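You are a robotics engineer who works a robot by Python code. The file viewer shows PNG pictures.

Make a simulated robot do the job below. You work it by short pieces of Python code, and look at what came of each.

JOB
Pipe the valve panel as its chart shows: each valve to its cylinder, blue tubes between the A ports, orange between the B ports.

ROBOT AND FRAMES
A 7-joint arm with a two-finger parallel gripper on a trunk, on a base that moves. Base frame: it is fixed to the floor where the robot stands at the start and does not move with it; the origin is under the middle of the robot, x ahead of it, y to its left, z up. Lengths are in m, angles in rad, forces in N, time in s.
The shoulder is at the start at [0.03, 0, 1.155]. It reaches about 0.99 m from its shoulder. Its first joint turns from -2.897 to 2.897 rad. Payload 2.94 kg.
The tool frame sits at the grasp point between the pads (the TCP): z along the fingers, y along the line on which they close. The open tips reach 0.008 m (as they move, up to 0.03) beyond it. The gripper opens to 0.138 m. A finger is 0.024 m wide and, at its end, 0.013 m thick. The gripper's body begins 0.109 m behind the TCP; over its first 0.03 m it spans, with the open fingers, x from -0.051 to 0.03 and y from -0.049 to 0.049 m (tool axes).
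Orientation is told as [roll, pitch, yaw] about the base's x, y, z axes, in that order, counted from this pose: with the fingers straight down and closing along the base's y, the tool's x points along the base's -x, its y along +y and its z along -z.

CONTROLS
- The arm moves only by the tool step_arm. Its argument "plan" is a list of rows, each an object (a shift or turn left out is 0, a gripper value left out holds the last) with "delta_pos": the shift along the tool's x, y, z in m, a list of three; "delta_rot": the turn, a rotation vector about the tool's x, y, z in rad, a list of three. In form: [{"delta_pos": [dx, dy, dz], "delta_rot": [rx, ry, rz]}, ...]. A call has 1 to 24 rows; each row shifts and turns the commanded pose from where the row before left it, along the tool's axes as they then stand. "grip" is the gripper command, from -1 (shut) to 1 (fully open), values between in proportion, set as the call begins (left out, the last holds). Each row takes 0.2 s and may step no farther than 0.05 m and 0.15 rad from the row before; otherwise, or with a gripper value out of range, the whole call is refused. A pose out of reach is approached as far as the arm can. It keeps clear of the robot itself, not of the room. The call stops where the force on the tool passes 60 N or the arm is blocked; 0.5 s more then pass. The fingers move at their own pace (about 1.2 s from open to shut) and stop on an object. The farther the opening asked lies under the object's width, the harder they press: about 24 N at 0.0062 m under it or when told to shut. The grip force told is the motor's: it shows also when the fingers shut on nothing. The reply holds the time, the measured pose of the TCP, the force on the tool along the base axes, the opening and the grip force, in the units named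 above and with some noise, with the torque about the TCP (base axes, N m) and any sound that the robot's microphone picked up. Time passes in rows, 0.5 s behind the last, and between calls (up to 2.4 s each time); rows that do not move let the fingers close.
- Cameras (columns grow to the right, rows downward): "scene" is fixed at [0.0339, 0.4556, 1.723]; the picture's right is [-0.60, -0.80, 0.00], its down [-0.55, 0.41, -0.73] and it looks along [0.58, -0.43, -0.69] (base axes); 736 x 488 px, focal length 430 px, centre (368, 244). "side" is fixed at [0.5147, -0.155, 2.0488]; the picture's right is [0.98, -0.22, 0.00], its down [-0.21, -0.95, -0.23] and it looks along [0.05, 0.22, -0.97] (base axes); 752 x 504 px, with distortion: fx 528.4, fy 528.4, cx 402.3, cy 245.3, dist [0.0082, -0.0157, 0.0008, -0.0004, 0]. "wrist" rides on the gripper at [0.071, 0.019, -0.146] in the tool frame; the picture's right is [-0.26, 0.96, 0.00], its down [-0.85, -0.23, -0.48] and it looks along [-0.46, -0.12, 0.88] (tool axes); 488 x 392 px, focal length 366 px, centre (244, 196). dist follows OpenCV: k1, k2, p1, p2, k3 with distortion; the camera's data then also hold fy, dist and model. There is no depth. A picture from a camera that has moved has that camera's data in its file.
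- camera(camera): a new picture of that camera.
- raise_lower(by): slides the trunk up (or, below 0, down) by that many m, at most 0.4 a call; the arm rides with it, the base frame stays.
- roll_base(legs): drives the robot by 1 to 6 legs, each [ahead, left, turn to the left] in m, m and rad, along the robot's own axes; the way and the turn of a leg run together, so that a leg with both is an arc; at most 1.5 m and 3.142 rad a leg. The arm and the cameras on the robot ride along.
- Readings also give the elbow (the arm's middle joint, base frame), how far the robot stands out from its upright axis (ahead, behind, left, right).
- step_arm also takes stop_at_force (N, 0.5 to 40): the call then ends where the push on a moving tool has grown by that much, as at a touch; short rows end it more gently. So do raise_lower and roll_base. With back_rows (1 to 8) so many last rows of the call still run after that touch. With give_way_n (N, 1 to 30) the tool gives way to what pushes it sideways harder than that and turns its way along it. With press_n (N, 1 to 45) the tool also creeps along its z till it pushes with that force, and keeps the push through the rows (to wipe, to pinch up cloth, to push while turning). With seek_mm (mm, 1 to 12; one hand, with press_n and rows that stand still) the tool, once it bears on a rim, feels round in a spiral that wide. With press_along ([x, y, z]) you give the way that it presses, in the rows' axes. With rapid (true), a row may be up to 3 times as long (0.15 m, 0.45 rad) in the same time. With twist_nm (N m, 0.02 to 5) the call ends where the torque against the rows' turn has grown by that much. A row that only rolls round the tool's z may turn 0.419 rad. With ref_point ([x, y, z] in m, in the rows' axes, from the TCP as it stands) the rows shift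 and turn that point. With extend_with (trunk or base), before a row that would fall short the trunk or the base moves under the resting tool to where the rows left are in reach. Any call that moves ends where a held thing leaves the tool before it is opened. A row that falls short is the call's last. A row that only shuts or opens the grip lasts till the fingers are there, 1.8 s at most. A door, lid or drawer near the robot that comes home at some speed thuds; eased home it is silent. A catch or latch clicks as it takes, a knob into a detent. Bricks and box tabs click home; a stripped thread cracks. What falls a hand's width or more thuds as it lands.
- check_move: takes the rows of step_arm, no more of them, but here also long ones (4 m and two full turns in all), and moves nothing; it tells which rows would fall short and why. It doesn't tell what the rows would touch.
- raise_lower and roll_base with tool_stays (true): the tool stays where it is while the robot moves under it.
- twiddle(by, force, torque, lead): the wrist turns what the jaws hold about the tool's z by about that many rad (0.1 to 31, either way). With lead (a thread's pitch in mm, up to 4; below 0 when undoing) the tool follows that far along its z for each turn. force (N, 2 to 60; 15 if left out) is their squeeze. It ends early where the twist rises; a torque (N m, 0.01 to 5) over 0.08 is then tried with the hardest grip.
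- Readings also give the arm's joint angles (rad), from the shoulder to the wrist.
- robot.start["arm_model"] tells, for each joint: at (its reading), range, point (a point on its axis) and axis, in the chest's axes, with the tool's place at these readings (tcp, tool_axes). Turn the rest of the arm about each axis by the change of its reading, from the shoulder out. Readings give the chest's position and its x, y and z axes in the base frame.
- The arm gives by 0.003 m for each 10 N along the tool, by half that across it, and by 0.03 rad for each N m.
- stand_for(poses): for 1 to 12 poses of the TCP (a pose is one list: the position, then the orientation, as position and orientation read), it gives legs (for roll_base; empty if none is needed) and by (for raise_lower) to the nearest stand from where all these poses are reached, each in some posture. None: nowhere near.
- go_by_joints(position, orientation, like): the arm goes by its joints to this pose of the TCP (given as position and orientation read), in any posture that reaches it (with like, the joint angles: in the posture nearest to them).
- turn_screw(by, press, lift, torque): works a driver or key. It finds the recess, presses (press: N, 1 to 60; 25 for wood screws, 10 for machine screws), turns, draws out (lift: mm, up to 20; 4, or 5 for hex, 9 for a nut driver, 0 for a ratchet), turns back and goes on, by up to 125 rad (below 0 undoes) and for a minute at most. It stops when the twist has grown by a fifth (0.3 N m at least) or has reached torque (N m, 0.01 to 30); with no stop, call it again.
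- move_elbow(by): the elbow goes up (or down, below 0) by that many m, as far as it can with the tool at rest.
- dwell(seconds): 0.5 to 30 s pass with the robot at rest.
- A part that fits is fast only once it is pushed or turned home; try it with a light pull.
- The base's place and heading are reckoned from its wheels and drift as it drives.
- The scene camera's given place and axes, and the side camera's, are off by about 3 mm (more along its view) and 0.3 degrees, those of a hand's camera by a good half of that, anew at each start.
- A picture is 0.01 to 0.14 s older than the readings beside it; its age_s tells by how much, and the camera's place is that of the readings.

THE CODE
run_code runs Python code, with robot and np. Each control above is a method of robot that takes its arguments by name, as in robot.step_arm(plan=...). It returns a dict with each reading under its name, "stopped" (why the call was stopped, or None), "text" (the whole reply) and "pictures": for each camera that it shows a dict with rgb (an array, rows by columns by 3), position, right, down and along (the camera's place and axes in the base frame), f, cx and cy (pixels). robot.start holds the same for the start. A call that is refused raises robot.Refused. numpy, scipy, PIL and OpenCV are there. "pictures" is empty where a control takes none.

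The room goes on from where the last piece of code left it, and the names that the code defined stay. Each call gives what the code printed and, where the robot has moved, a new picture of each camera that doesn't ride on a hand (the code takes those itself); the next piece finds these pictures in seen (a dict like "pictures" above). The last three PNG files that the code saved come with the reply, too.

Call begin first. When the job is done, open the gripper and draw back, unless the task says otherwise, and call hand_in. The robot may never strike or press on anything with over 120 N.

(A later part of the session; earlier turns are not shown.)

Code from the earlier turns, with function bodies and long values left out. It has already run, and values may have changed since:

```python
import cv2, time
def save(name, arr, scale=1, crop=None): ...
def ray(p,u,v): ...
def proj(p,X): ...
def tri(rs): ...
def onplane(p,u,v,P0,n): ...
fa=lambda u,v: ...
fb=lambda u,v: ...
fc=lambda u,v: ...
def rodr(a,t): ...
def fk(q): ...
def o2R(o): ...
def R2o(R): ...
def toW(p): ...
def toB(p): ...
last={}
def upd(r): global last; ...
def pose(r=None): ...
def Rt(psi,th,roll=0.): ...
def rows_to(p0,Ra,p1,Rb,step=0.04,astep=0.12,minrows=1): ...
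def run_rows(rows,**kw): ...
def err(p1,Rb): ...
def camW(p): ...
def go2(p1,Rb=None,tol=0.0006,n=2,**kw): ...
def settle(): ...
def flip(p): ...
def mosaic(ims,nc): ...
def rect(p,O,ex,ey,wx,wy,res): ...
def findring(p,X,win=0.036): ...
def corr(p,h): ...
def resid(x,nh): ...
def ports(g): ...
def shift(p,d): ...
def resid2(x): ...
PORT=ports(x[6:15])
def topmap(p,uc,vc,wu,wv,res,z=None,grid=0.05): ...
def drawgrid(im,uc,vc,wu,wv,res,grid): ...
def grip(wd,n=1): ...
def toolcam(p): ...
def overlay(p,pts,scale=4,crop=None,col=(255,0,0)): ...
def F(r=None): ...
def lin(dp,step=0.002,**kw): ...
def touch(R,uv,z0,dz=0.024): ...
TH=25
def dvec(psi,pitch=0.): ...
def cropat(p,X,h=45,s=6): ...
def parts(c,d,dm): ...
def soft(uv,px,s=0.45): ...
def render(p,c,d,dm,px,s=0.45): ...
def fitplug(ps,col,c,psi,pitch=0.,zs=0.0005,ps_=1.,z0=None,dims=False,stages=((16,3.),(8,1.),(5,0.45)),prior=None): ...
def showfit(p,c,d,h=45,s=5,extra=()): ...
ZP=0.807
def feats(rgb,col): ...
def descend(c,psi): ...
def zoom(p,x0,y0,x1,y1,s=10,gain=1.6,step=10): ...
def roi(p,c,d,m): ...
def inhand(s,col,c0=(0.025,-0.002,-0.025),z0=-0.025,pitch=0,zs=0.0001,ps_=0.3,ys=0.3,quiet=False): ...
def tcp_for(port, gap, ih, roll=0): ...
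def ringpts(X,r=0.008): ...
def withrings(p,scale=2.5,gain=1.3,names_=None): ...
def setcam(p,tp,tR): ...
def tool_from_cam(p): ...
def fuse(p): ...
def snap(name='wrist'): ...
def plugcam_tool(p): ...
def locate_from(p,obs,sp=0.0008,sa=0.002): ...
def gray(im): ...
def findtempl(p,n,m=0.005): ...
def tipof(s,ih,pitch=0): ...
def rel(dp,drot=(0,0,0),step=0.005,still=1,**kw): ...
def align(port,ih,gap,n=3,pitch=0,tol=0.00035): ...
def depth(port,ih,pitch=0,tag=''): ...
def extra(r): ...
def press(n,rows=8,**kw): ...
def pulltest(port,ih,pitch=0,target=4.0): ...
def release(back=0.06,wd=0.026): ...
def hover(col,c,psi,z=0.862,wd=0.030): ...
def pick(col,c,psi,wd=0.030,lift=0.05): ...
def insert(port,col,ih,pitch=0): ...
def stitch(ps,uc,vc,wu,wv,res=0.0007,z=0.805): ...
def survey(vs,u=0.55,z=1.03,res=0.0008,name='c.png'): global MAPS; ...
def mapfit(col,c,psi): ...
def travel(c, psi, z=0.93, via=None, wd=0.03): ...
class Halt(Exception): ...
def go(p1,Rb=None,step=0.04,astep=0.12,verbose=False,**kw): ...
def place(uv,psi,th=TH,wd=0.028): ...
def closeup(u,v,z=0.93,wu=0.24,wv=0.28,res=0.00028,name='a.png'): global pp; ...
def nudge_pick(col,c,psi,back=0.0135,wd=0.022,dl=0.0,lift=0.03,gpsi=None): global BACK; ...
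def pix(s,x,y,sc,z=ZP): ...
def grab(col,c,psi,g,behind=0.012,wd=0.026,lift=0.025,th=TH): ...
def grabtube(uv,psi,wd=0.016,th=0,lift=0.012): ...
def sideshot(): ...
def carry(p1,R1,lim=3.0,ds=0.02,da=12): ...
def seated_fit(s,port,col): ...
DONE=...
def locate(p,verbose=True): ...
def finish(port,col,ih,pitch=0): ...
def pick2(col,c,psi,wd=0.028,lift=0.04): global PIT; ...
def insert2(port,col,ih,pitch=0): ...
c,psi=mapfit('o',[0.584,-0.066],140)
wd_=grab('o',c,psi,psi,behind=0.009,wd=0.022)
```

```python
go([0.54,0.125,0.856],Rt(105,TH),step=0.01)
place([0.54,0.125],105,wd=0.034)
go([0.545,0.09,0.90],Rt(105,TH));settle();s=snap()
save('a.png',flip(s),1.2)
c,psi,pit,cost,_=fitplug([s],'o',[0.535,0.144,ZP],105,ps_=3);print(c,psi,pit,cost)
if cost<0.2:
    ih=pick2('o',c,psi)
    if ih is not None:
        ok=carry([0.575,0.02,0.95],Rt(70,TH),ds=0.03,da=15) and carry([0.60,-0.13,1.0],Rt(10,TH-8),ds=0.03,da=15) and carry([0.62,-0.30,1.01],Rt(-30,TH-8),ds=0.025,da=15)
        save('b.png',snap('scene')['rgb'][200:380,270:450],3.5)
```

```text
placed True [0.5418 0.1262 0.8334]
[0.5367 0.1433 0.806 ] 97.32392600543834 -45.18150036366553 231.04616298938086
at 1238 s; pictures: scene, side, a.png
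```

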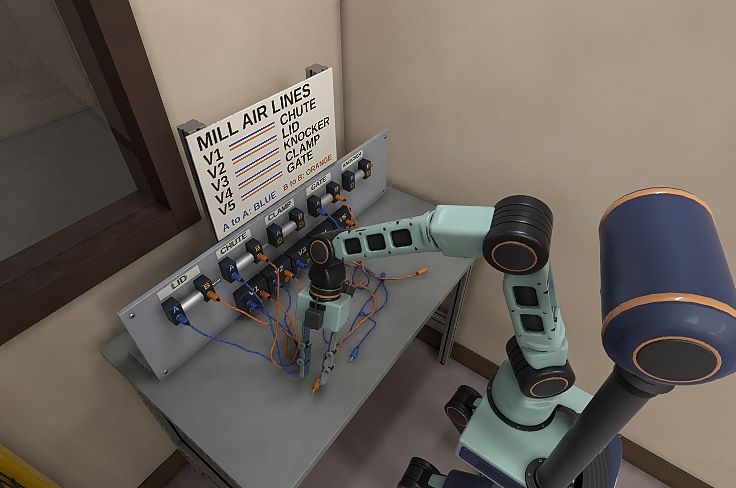

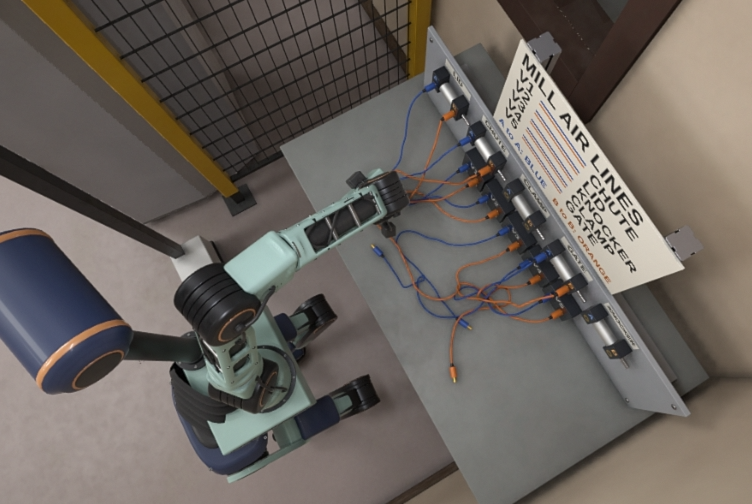

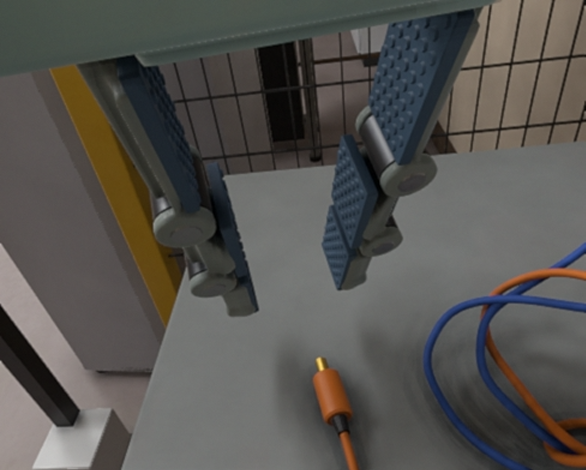

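```python
a=pix(s,325,377,1.2);b=pix(s,339,417,1.2);psi=np.degrees(np.arctan2(*(a-b)[[1,0]]));print(a,psi)
c,psi,pit,cost,_=fitplug([s],'o',a,psi,ps_=3);print(c,psi,pit,cost)
if cost<0.2:
    ih=pick2('o',c,psi)
    if ih is not None:
        ok=carry([0.575,0.02,0.95],Rt(70,TH),ds=0.03,da=15) and carry([0.61,-0.13,1.0],Rt(10,TH-8),ds=0.03,da=15) and carry([0.63,-0.30,1.01],Rt(-30,TH-8),ds=0.025,da=15)
        save('b.png',snap('scene')['rgb'][200:380,270:450],3.5)
```

```text
[0.55   0.0933 0.807 ] 104.66977063022382
[0.5497 0.0943 0.807 ] 103.70659964593722 1.1557410502489764 0.031031548130774668
plug [0.5497 0.0937 0.8065] 103.4 0.5 cost 0.055 q [-0.654, 0.319, -0.442, 1.915, 0.665, 1.051, -1.958]
 down True z 0.8323 open fit [ 23.8  -0.3 -24.5] -0.4 1.1 0.076
inhand [ 23.75  -0.58 -24.46] yaw 0.3 pitch 0.3 cost 0.106 w 0.0127
carry [0.5, 0.2, 1.1, 0.6] 0.0127
carry [1.1, 1.1, 0.9, 0.4, 0.6, 0.7] 0.0133
carry [0.6, 0.4, 0.8, 1.1, 0.7, 0.6, 0.7] 0.0133
at 1264 s; pictures: scene, side, a.png, b.png
```

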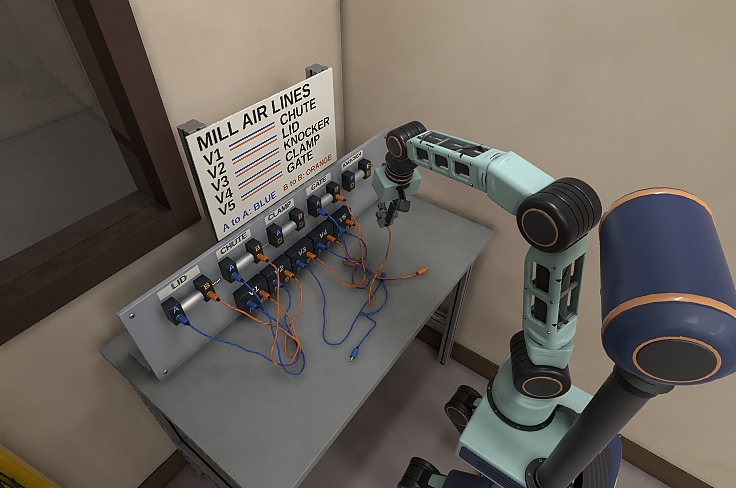

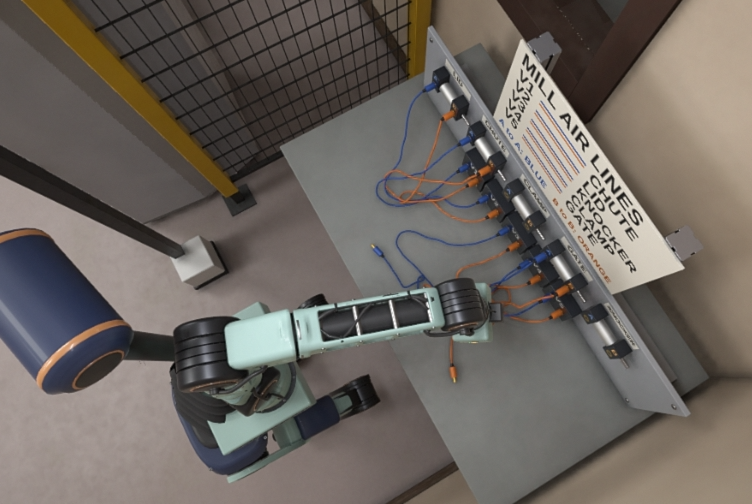

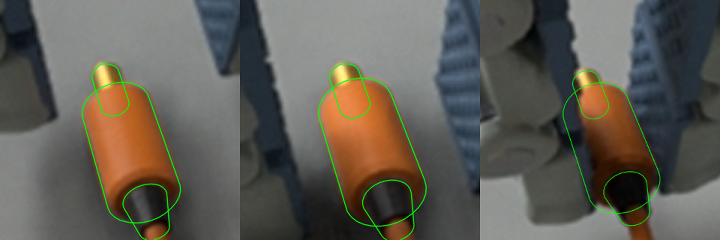

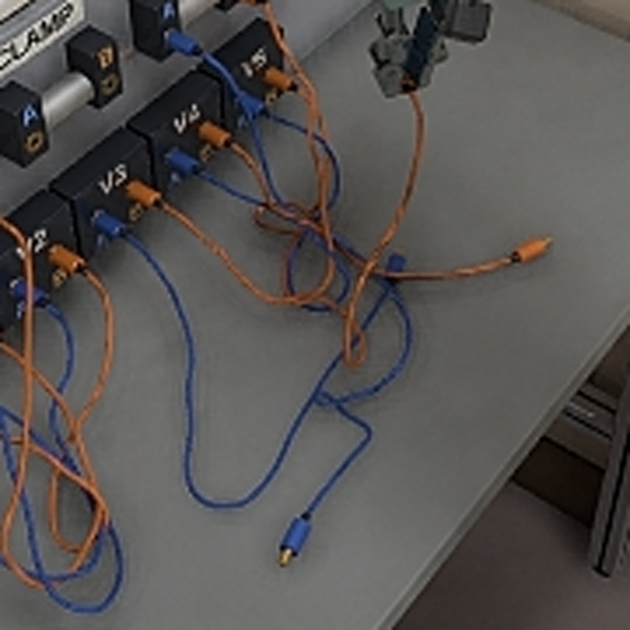

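```python
ok=carry([0.68,-0.43,1.01],Rt(-15,TH),ds=0.02,da=15) and carry([0.74,-0.479,1.0],Rt(0,TH),ds=0.015,da=15)
if ok:
    ok=insert2('KNB','o',ih,PIT);print(ok)
    if ok: survey([-0.38,-0.23,-0.08],z=1.05,u=0.55,res=0.00055)
```

```text
carry [0.9, 0.4, 0.6, 1.0, 0.9, 0.9, 0.5] 0.0133
carry [0.5, 1.1, 1.1, 1.7, 0.7, 0.4] 0.0133
F before [-0.1  0.1 -0.2]
inhand [ 23.95  -0.64 -24.41] yaw -0.0 pitch 1.3 cost 0.141 w 0.0133
 align 3 [10.88 -0.26 -1.46] [ 0.    0.36 -0.33]
 align 3 [-0.26 -0.04  0.79] [ 0.   -0.2  -0.34]
 align 3 [ 0.01  0.31 -0.29] [ 0.   -0.21  0.27]
  touch tip-port mm [3.36 0.16 0.68] F [-1.  -0.9 -0.4] T [0.0, 0.05, 0.0] w 0.013 n 3
  press 16 heard: snap | stops so far: 1
  pressed tip-port mm [11.03  0.15  0.5 ] F [-10.3   2.2   1.2] T [-0.05, 0.33, 0.05] w 0.0132 n 3
inhand [ 23.09  -0.34 -24.44] yaw 0.1 pitch 0.3 cost 0.153 w 0.0132
  pulled tip-port mm [11.14  0.19  0.58] F [ 4.2 -1.3  0.8] T [0.02, -0.14, -0.05] w 0.0129 n 3
  released [-0.4 -0.4  0.6] stops so far: 1
True
at 1299 s; pictures: scene, side, b.png, c.png
```

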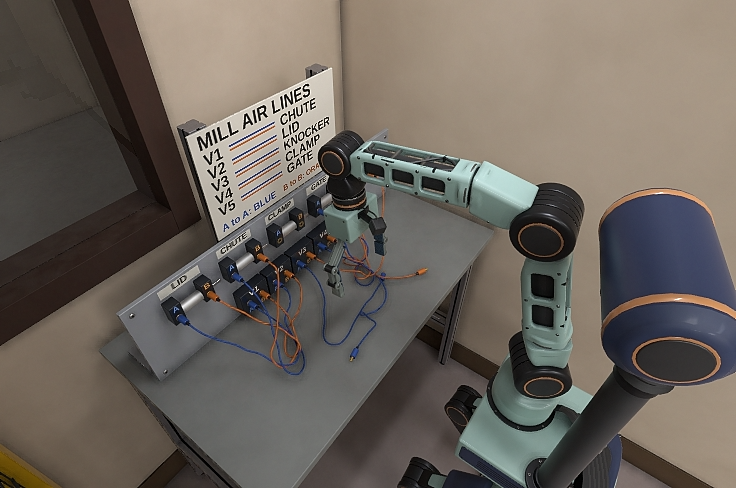

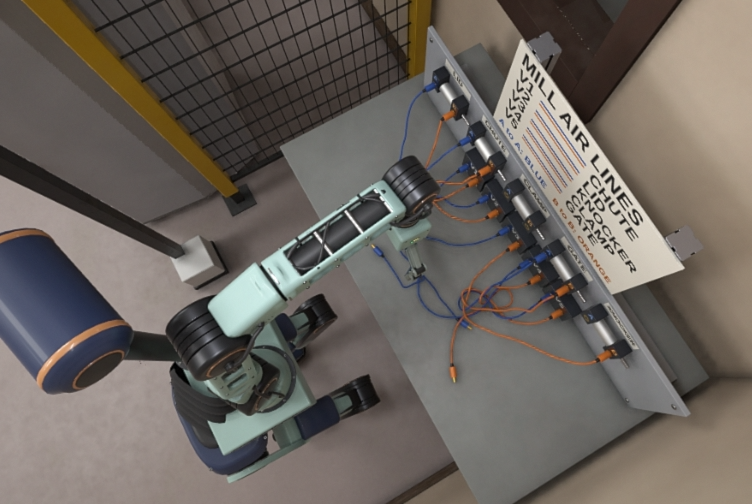

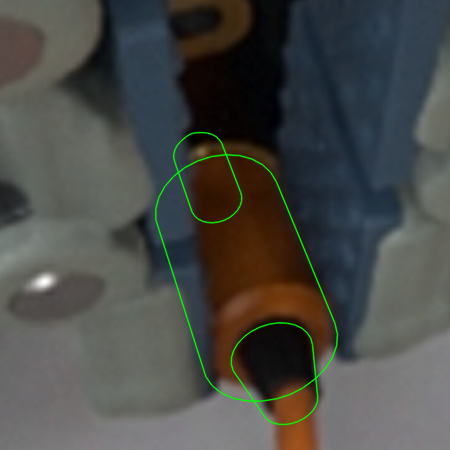

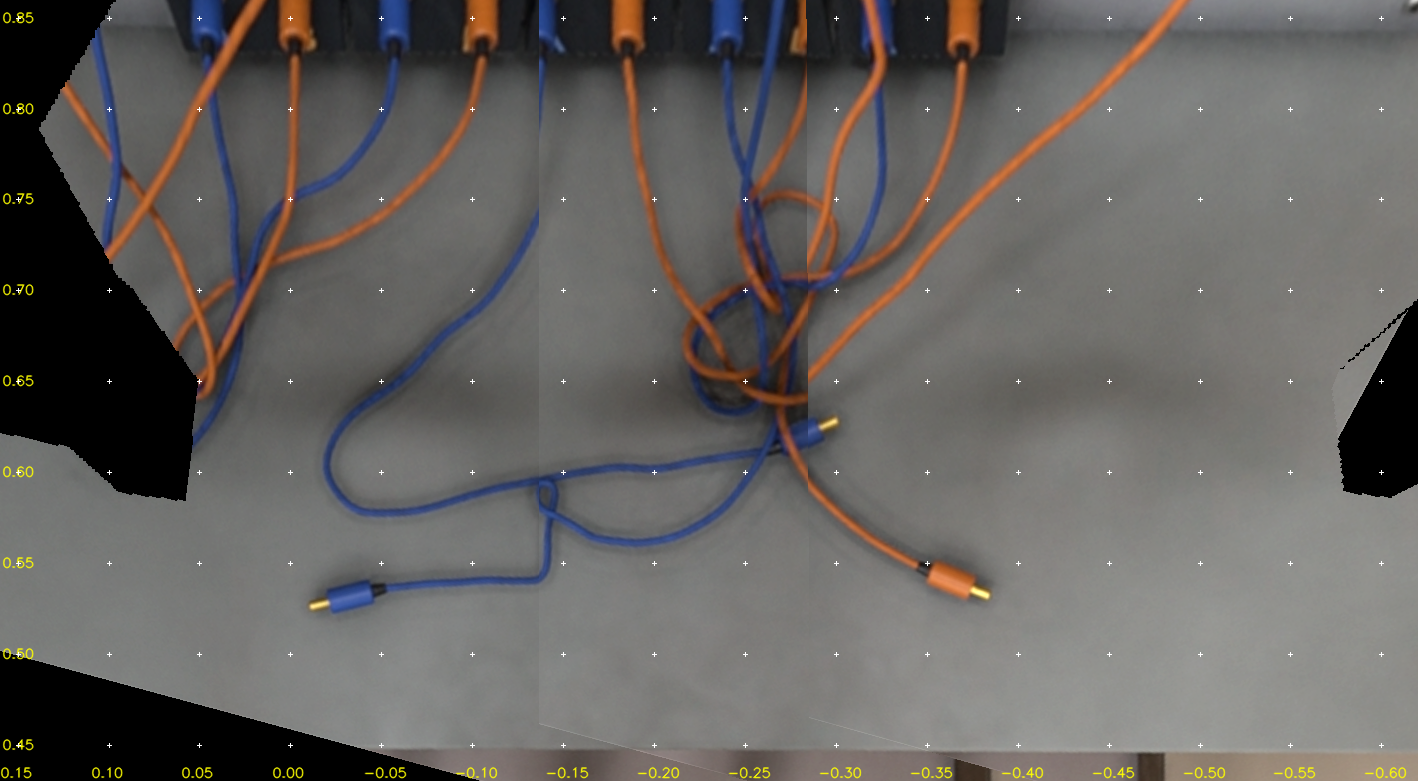

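```python
c,psi=mapfit('o',[0.537,-0.374],-112)
go([0.54,-0.30,1.02],Rt(-40,0),grip=-0.594)
travel(c,psi,z=0.91,via=[-80],wd=0.028)
ih=pick2('o',c,psi)
if ih is not None:
    ok=carry([0.56,-0.34,0.93],Rt(-70,TH),ds=0.02,da=15) and carry([0.63,-0.26,0.99],Rt(-10,TH-5),ds=0.02,da=15) and carry([0.735,-0.18,1.0],Rt(0,TH),ds=0.015)
    save('c.png',snap('scene')['rgb'][200:380,270:450],3.5)
    if ok:
        ok=insert2('CLAMPB','o',ih,PIT);print(ok)
        if ok: survey([-0.33,-0.2,-0.07],z=1.05,u=0.54,res=0.00055)
```

```text
mapfit [ 0.536  -0.3745  0.8073] -113.4 3.2 0.038
plug [ 0.5373 -0.3734  0.8074] -112.5 -0.2 cost 0.057 q [-0.431, 0.38, -0.754, 1.915, -0.213, 1.004, 1.801]
 down True z 0.831 open fit [ 22.9  -0.3 -24.4] -0.5 -0.3 0.074
inhand [ 23.01  -0.86 -24.46] yaw -0.5 pitch 0.2 cost 0.104 w 0.0133
carry [1.2, 0.4, 0.8, 1.0] 0.0133
carry [0.9, 1.1, 0.5, 0.2, 1.1, 0.6, 0.6] 0.0133
carry [0.3, 0.6, 1.6, 0.6, 0.5, 0.8, 0.5, 1.6, 0.5] 0.0133
F before [ 0.2 -0.1 -0.4]
inhand [ 22.93  -0.75 -24.4 ] yaw -0.2 pitch 1.1 cost 0.124 w 0.0133
 align 7 [10.17  0.13 -1.23] [-0.    0.35  0.18]
 align 7 [0.58 0.94 0.43] [ 0.   -0.08 -0.07]
 align 7 [-0.15  0.27 -0.7 ] [ 0.   -0.   -0.09]
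  touch tip-port mm [ 4.15  0.42 -0.05] F [ 1.2  0.2 -0.3] T [-0.02, -0.07, 0.05] w 0.0133 n 6
  press 16 heard: snap | stops so far: 1
  pressed tip-port mm [10.98  0.39 -0.08] F [-9.9  0.1  0.6] T [-0.06, 0.25, -0.02] w 0.0133 n 6
inhand [ 23.76  -0.61 -24.37] yaw 0.3 pitch 0.9 cost 0.153 w 0.0133
  pulled tip-port mm [10.86  0.37  0.04] F [5.  0.3 0. ] T [0.1, -0.11, 0.03] w 0.0133 n 6
  released [0.6 0.5 0. ] stops so far: 1
True
at 1352 s; pictures: scene, side, a.png, b.png, c.png
```

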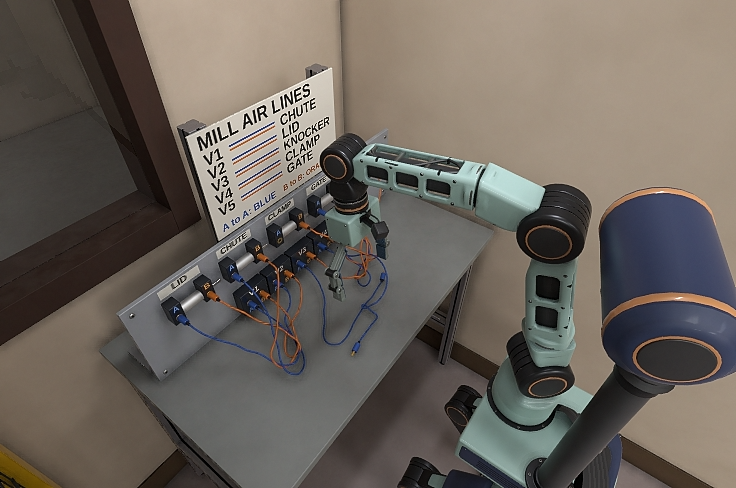

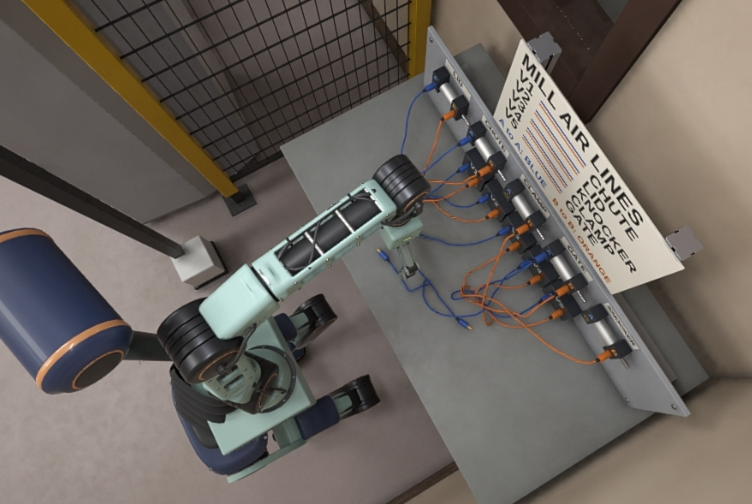

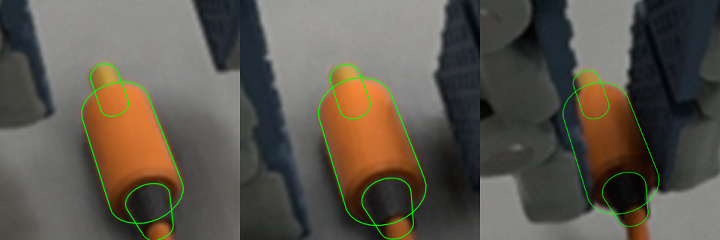

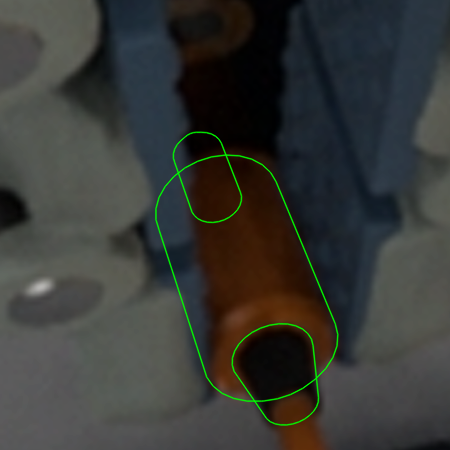

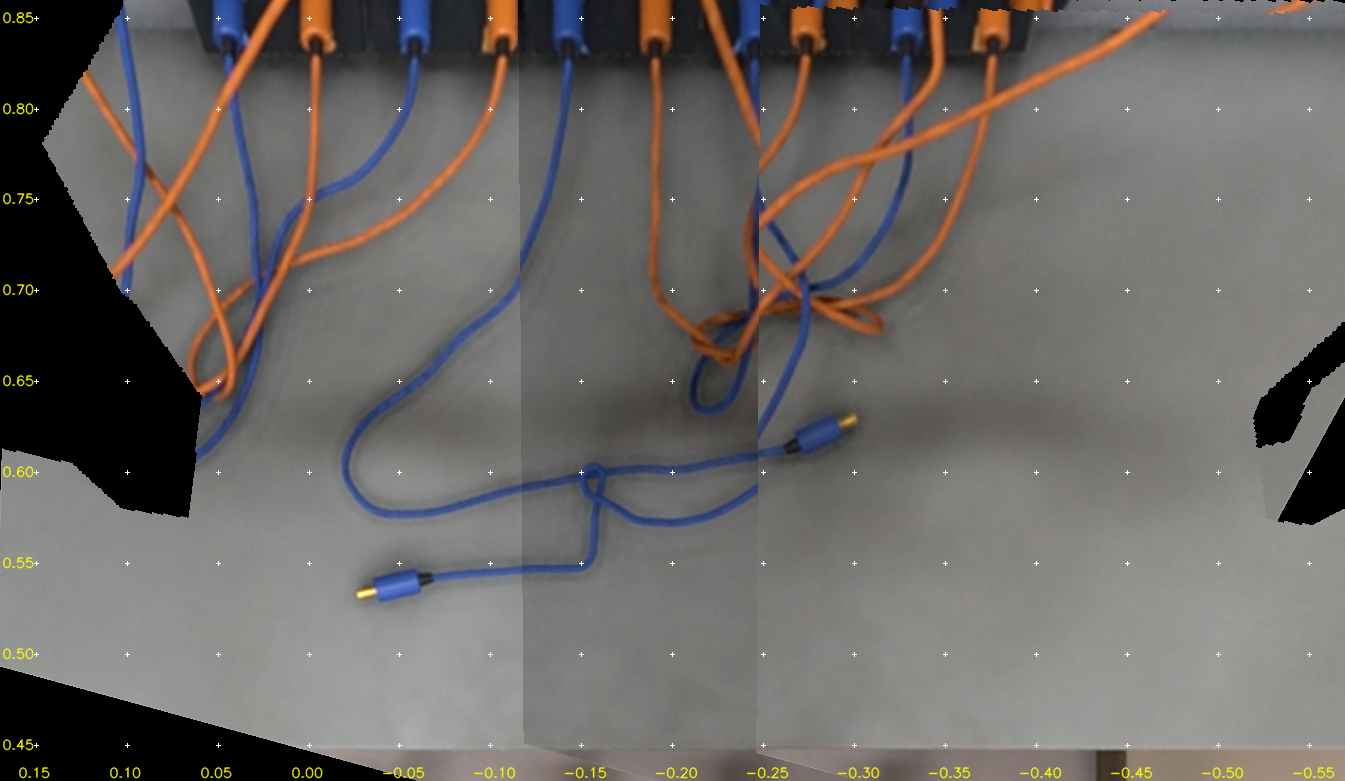

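```python
grip(0.138)
go([0.56,-0.17,0.93],Rt(0,-10))
go([0.555,-0.19,0.885],Rt(0,-15));settle();pp=snap()
im=np.clip(topmap(pp,0.585,-0.19,0.14,0.22,0.0002,z=0.805,grid=0)*1.4,0,255).astype(np.uint8);drawgrid(im,0.585,-0.19,0.14,0.22,0.0002,0.05);save('a.png',im)
go([0.55,-0.14,0.89],Rt(60,15));settle();s=snap();save('b.png',flip(s),1.6)
```

```text
at 1358 s; pictures: scene, side, a.png, b.png
```

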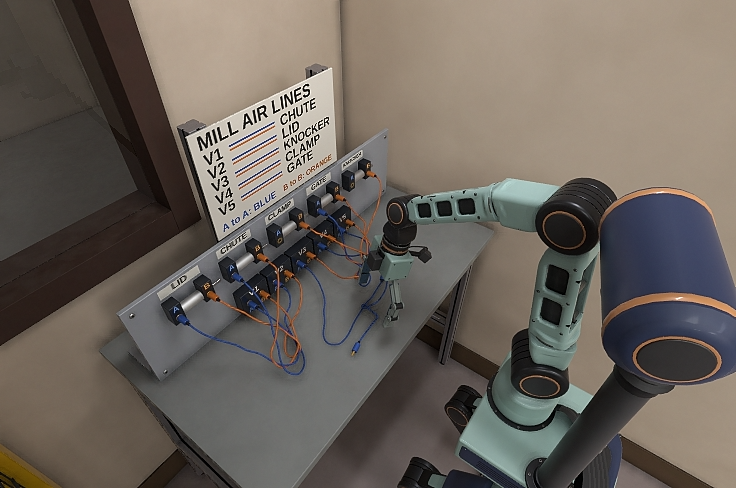

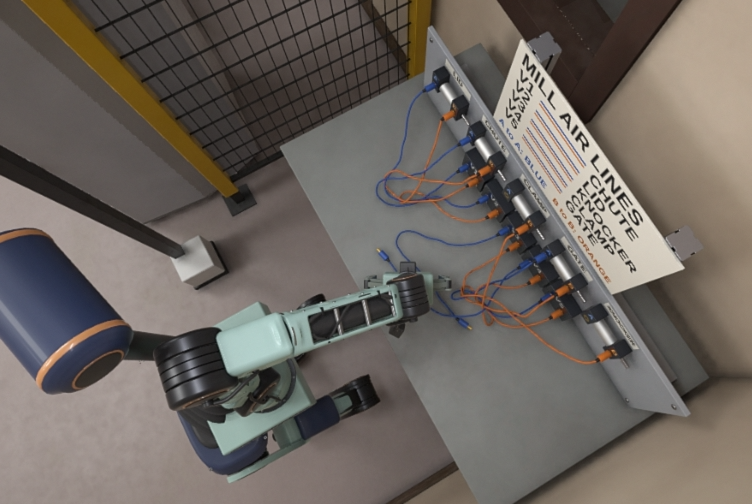

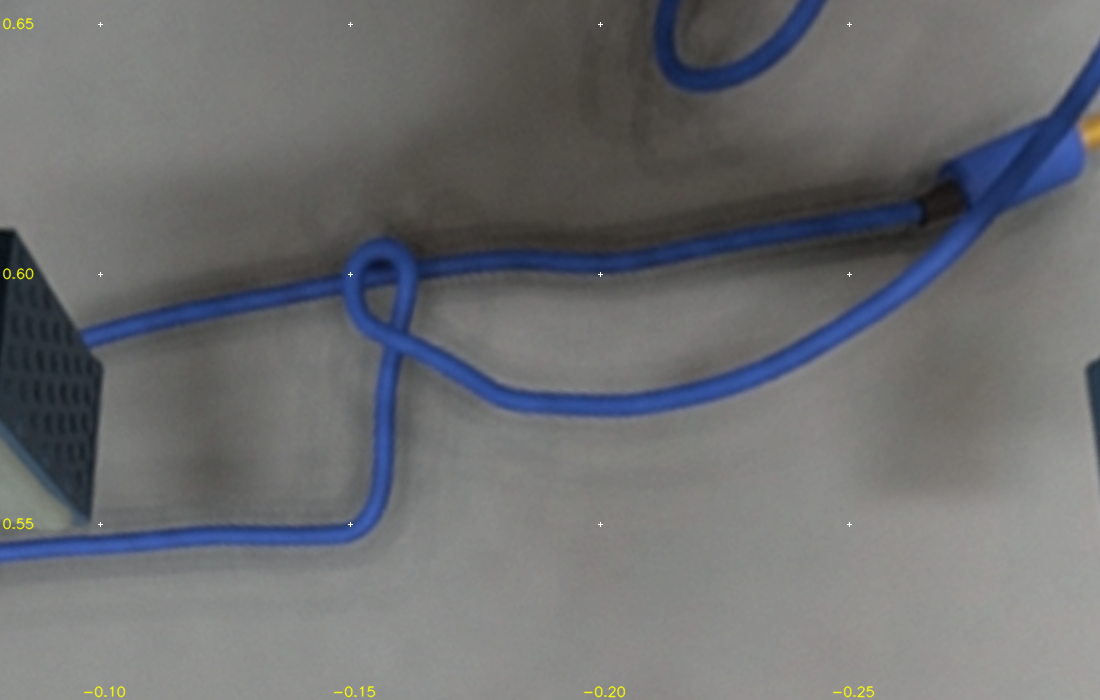

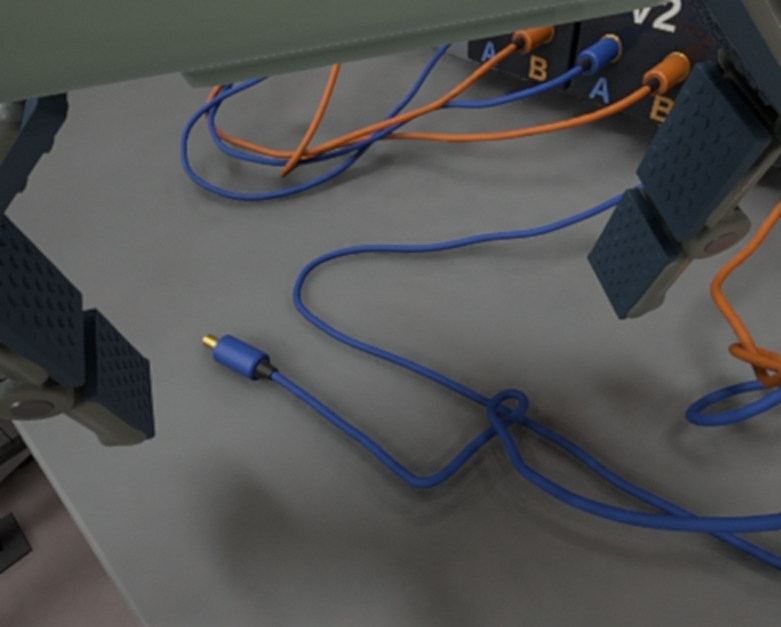

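```python
print(pose())
print(DONE)
print(PORT)
```

```text
(array([ 0.551 , -0.141 ,  0.8872]), array([[-0.4828, -0.8659,  0.1309],
       [-0.8377,  0.5002,  0.2191],
       [-0.2551, -0.0039, -0.9669]]))
{'V1A': 'b', 'V1B': 'o', 'V2A': 'b', 'V2B': 'o', 'V3A': 'b', 'V3B': 'o', 'V4A': 'b', 'V4B': 'o', 'V5A': 'b', 'LIDA': 'b', 'LIDB': 'o', 'CHUTEA': 'b', 'CHUTEB': 'o', 'V5B': 'o', 'GATEA': 'b', 'GATEB': 'o', 'KNB': 'o', 'CLAMPB': 'o'}
{'LIDA': array([0.8175, 0.2011, 0.9753]), 'LIDB': array([0.8173, 0.1211, 0.9753]), 'CHUTEA': array([0.8172, 0.0511, 0.9753]), 'CHUTEB': array([ 0.817 , -0.0289,  0.9752]), 'CLAMPA': array([ 0.8168, -0.0989,  0.9752]), 'CLAMPB': array([ 0.8166, -0.1789,  0.9752]), 'GATEA': array([ 0.8165, -0.2489,  0.9752]), 'GATEB': array([ 0.8163, -0.3289,  0.9751]), 'KNA': array([ 0.8161, -0.3989,  0.9751]), 'KNB': array([ 0.8159, -0.4789,  0.9751]), 'V1A': array([0.817 , 0.0322, 0.8553]), 'V1B': array([ 0.8169, -0.0098,  0.8552]), 'V2A': array([ 0.8168, -0.0578,  0.8552]), 'V2B': array([ 0.8167, -0.0998,  0.8552]), 'V3A': array([ 0.8166, -0.1478,  0.8552]), 'V3B': array([ 0.8165, -0.1898,  0.8552]), 'V4A': array([ 0.8164, -0.2378,  0.8552]), 'V4B': array([ 0.8163, -0.2798,  0.8552]), 'V5A': array([ 0.8162, -0.3278,  0.8551]), 'V5B': array([ 0.8161, -0.3698,  0.8551])}
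at 1358 s; pictures: none, as the robot has not moved
```

```python
survey([-0.2,-0.07],z=1.05,u=0.55,res=0.00055)
print(last['joint angles'])
```

```text
[-0.569, 0.157, -0.421, 1.482, 0.087, 1.651, 0.152]
at 1365 s; pictures: scene, side, c.png
```

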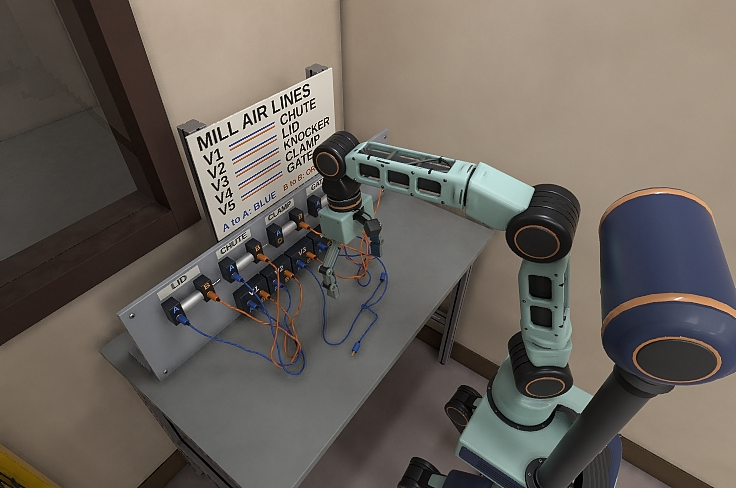

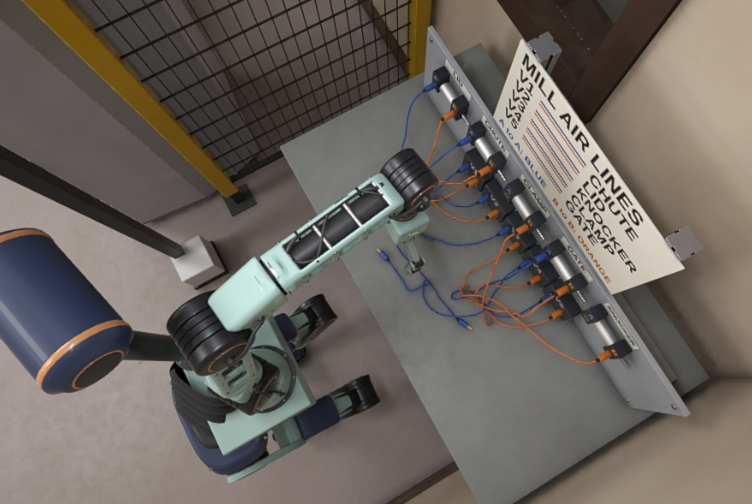

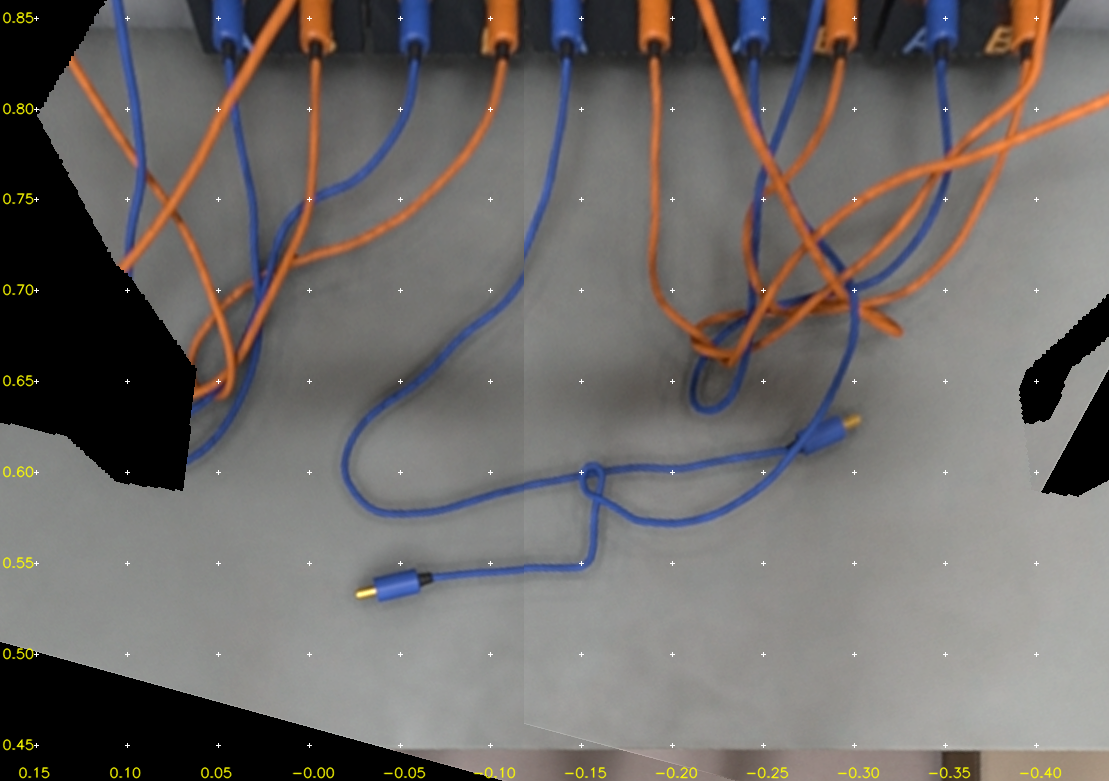

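```python
c,psi=mapfit('b',[0.535,-0.038],100)
go([0.56,-0.07,1.0],Rt(40,5),grip=-0.594)
travel(c,psi,z=0.91,via=[70],wd=0.028)
ih=pick2('b',c,psi)
print(ih,PIT,last['grip_width'],last['joint angles'])
```

```text
mapfit [ 0.535  -0.0367  0.8072] 102.8 -0.7 0.031
plug [ 0.537  -0.0352  0.806 ] 102.7 0.1 cost 0.065 q [-0.33, 0.229, -0.405, 2.028, 0.567, 1.115, -2.178]
 down True z 0.832 open fit [ 22.7  -0.3 -24.5] -0.6 0.3 0.093
inhand [ 22.84  -0.63 -24.47] yaw 0.0 pitch 0.1 cost 0.079 w 0.0132
[ 0.0228 -0.0006 -0.0244] 0.0 0.0132 [-0.36, 0.225, -0.433, 2.007, 0.567, 1.141, -2.182]
at 1378 s; pictures: scene, side, a.png
```

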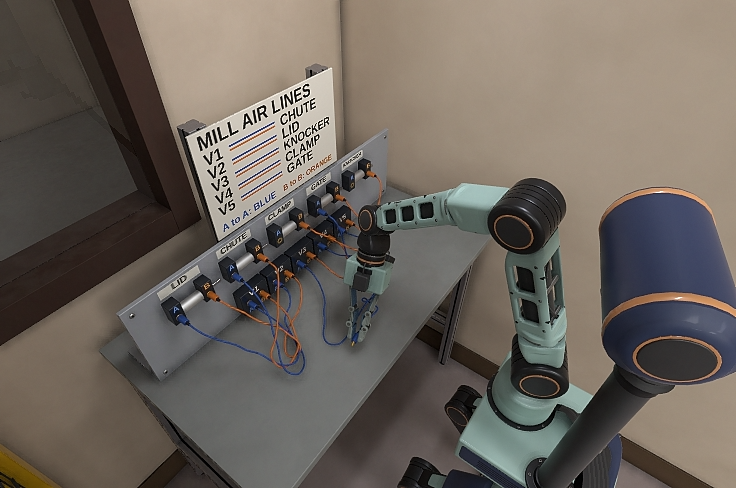

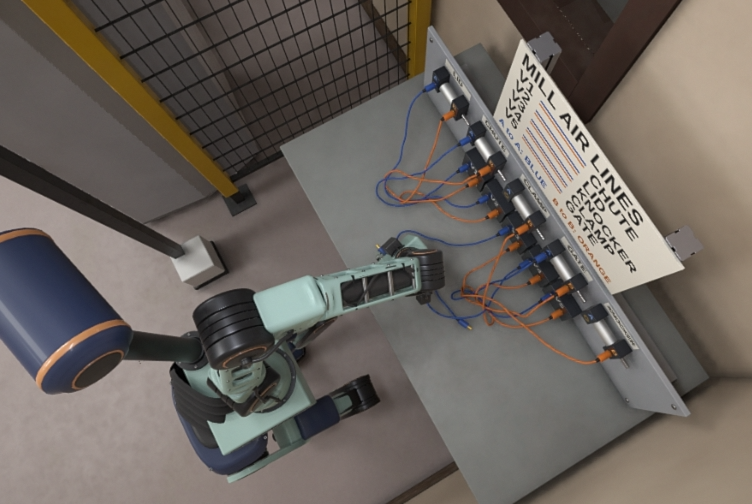

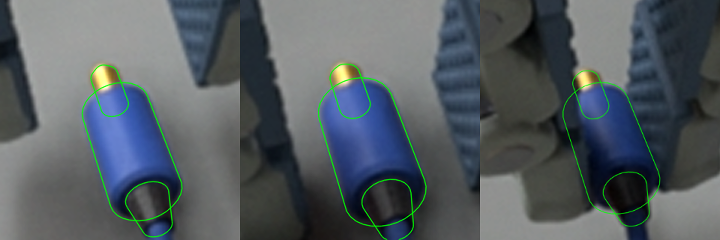

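```python
print(pose())
ok=carry([0.53,0.01,0.93],Rt(110,TH),lim=2.5,ds=0.015)
def crop2(sc=(300,220,440,380),sd=(350,170,520,350),k=4):
    a=robot.camera(camera='scene')['pictures']['scene']['rgb'];b=robot.camera(camera='side')['pictures']['side']['rgb']
    save('a.png',a[sc[1]:sc[3],sc[0]:sc[2]],k);save('b.png',b[sd[1]:sd[3],sd[0]:sd[2]],k)
crop2()
s=snap();save('c.png',flip(s),1.5)
print(last['joint angles'])
```

```text
(array([ 0.5441, -0.0591,  0.8721]), array([[ 0.2181, -0.971 , -0.0983],
       [-0.879 , -0.2392,  0.4126],
       [-0.4241, -0.0036, -0.9056]]))
carry [1.0, 0.2, 1.4, 0.9, 0.6, 1.5, 1.1] 0.0132
[-0.466, 0.157, -0.346, 1.901, 0.506, 1.243, -2.005]
at 1384 s; pictures: scene, side, a.png, b.png, c.png
```

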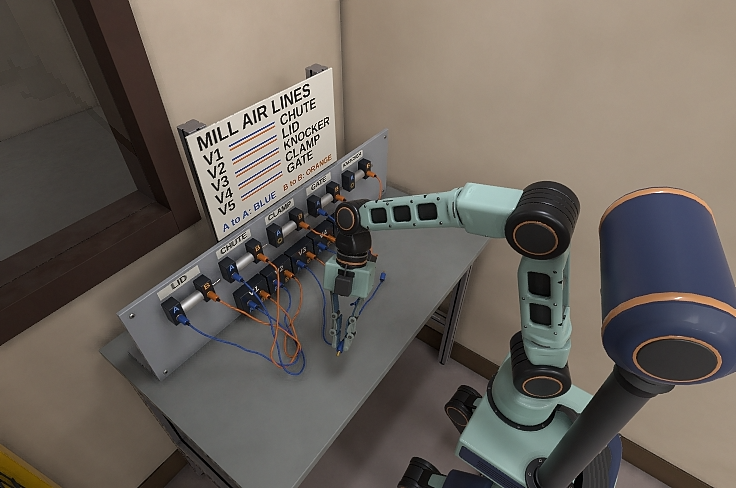

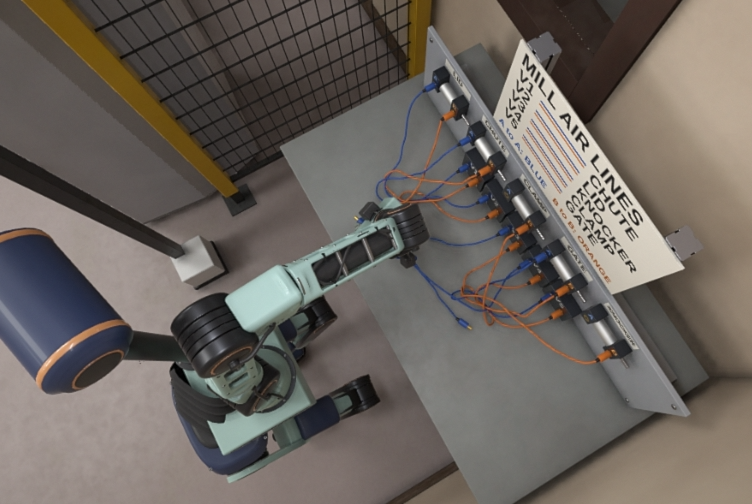

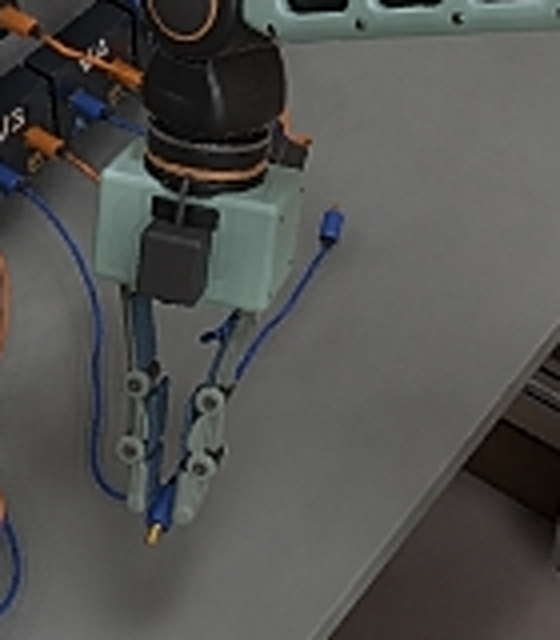

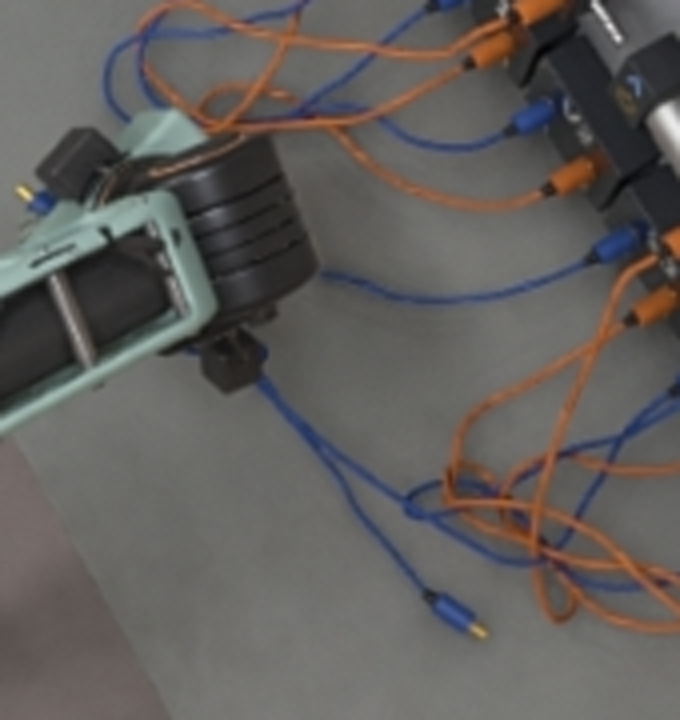

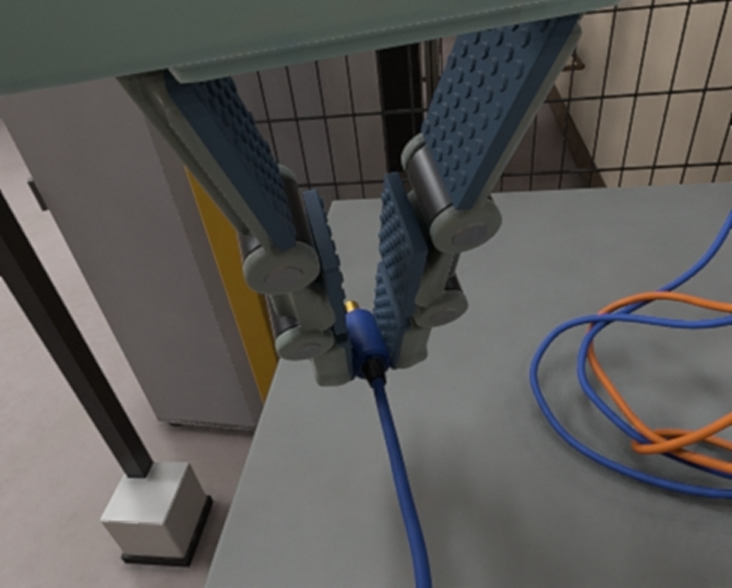

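```python
ok=carry([0.505,0.07,0.95],Rt(112,TH),lim=2.5,ds=0.01)
settle();print(F(),pose()[0])
crop2(sc=(280,220,440,400),sd=(330,150,520,350))
print(last['joint angles'])
```

```text
carry [1.1, 1.2, 0.7, 0.9, 0.4, 0.4, 0.6] 0.0132
[ 0.298  -0.1868  0.21  ] [0.5062 0.0705 0.9499]
[-0.559, 0.11, -0.264, 1.888, 0.496, 1.23, -1.85]
at 1389 s; pictures: scene, side, a.png, b.png
```

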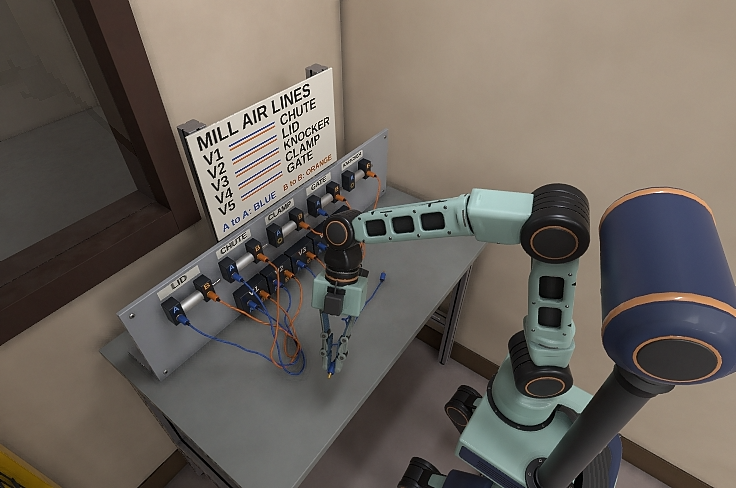

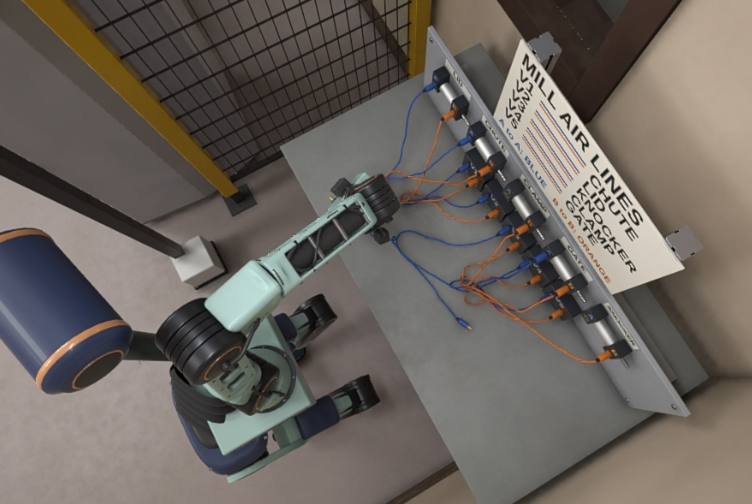

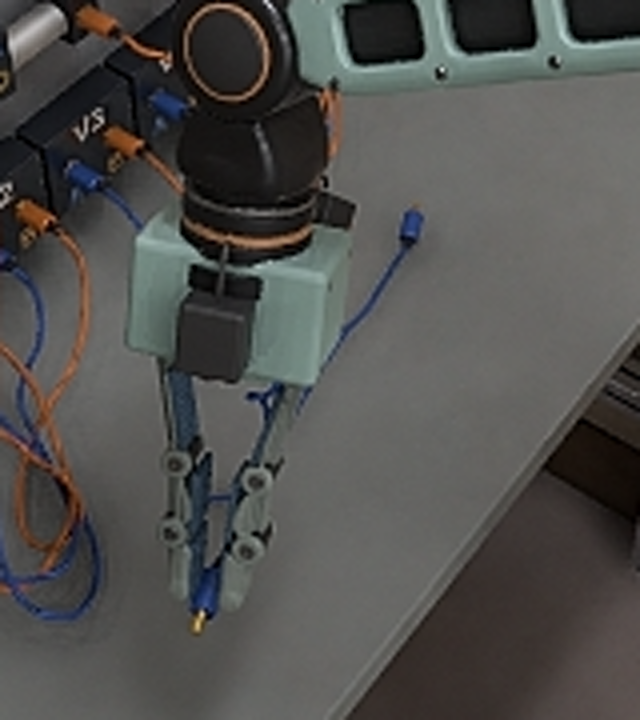

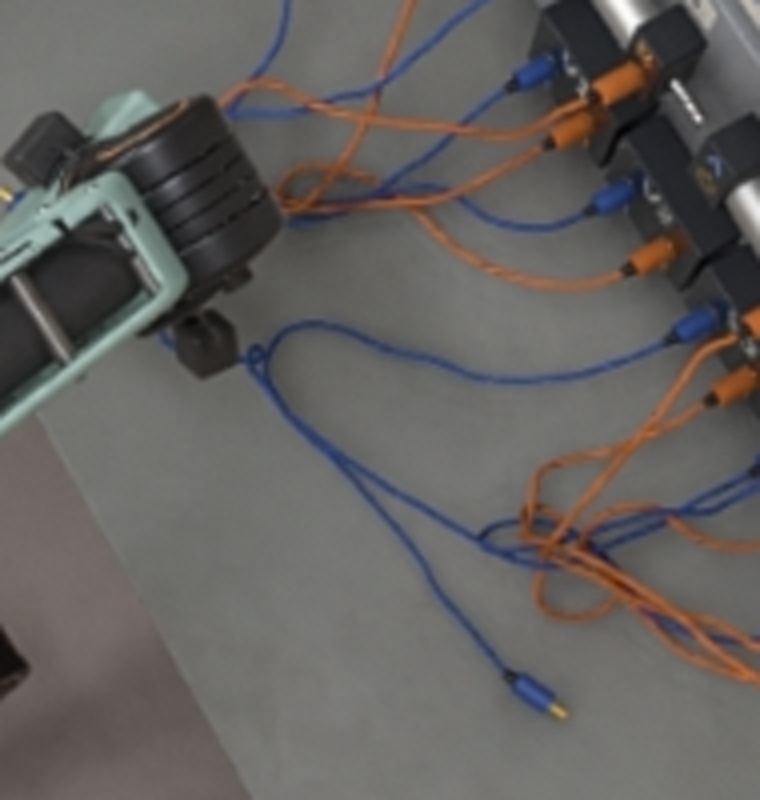

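```python
def sidecrop(box=(340,170,560,350),k=2.2):
    b=robot.camera(camera='side')['pictures']['side']['rgb'][box[1]:box[3],box[0]:box[2]]
    return cv2.resize(b,None,fx=k,fy=k,interpolation=cv2.INTER_CUBIC)
ims=[]
for i in range(4):
    p=pose()[0]+np.array([-0.006,0.014,0])
    ok=carry(p,Rt(114,TH),lim=2.0,ds=0.006)
    settle();f=F();print(np.round(f,2),pose()[0])
    ims.append(sidecrop())
    if not ok or np.linalg.norm(f)>1.8: break
while len(ims)<4: ims.append(ims[-1]*0)
save('a.png',np.vstack([np.hstack(ims[:2]),np.hstack(ims[2:])]),1)
```

```text
carry [1.2, 0.6, 0.7] 0.0132
[ 0.45 -0.47 -0.62] [0.5009 0.084  0.9496]
carry [0.7, 1.3, 1.1] 0.0132
[ 0.09 -0.68 -0.29] [0.4943 0.0977 0.948 ]
carry [0.6, 0.4, 1.1] 0.0132
[ 0.61 -0.63 -0.04] [0.4899 0.1121 0.9498]
carry [1.0, 1.3, 1.6] 0.0132
[ 0.62 -1.34  0.  ] [0.4831 0.1253 0.9485]
at 1402 s; pictures: scene, side, a.png
```

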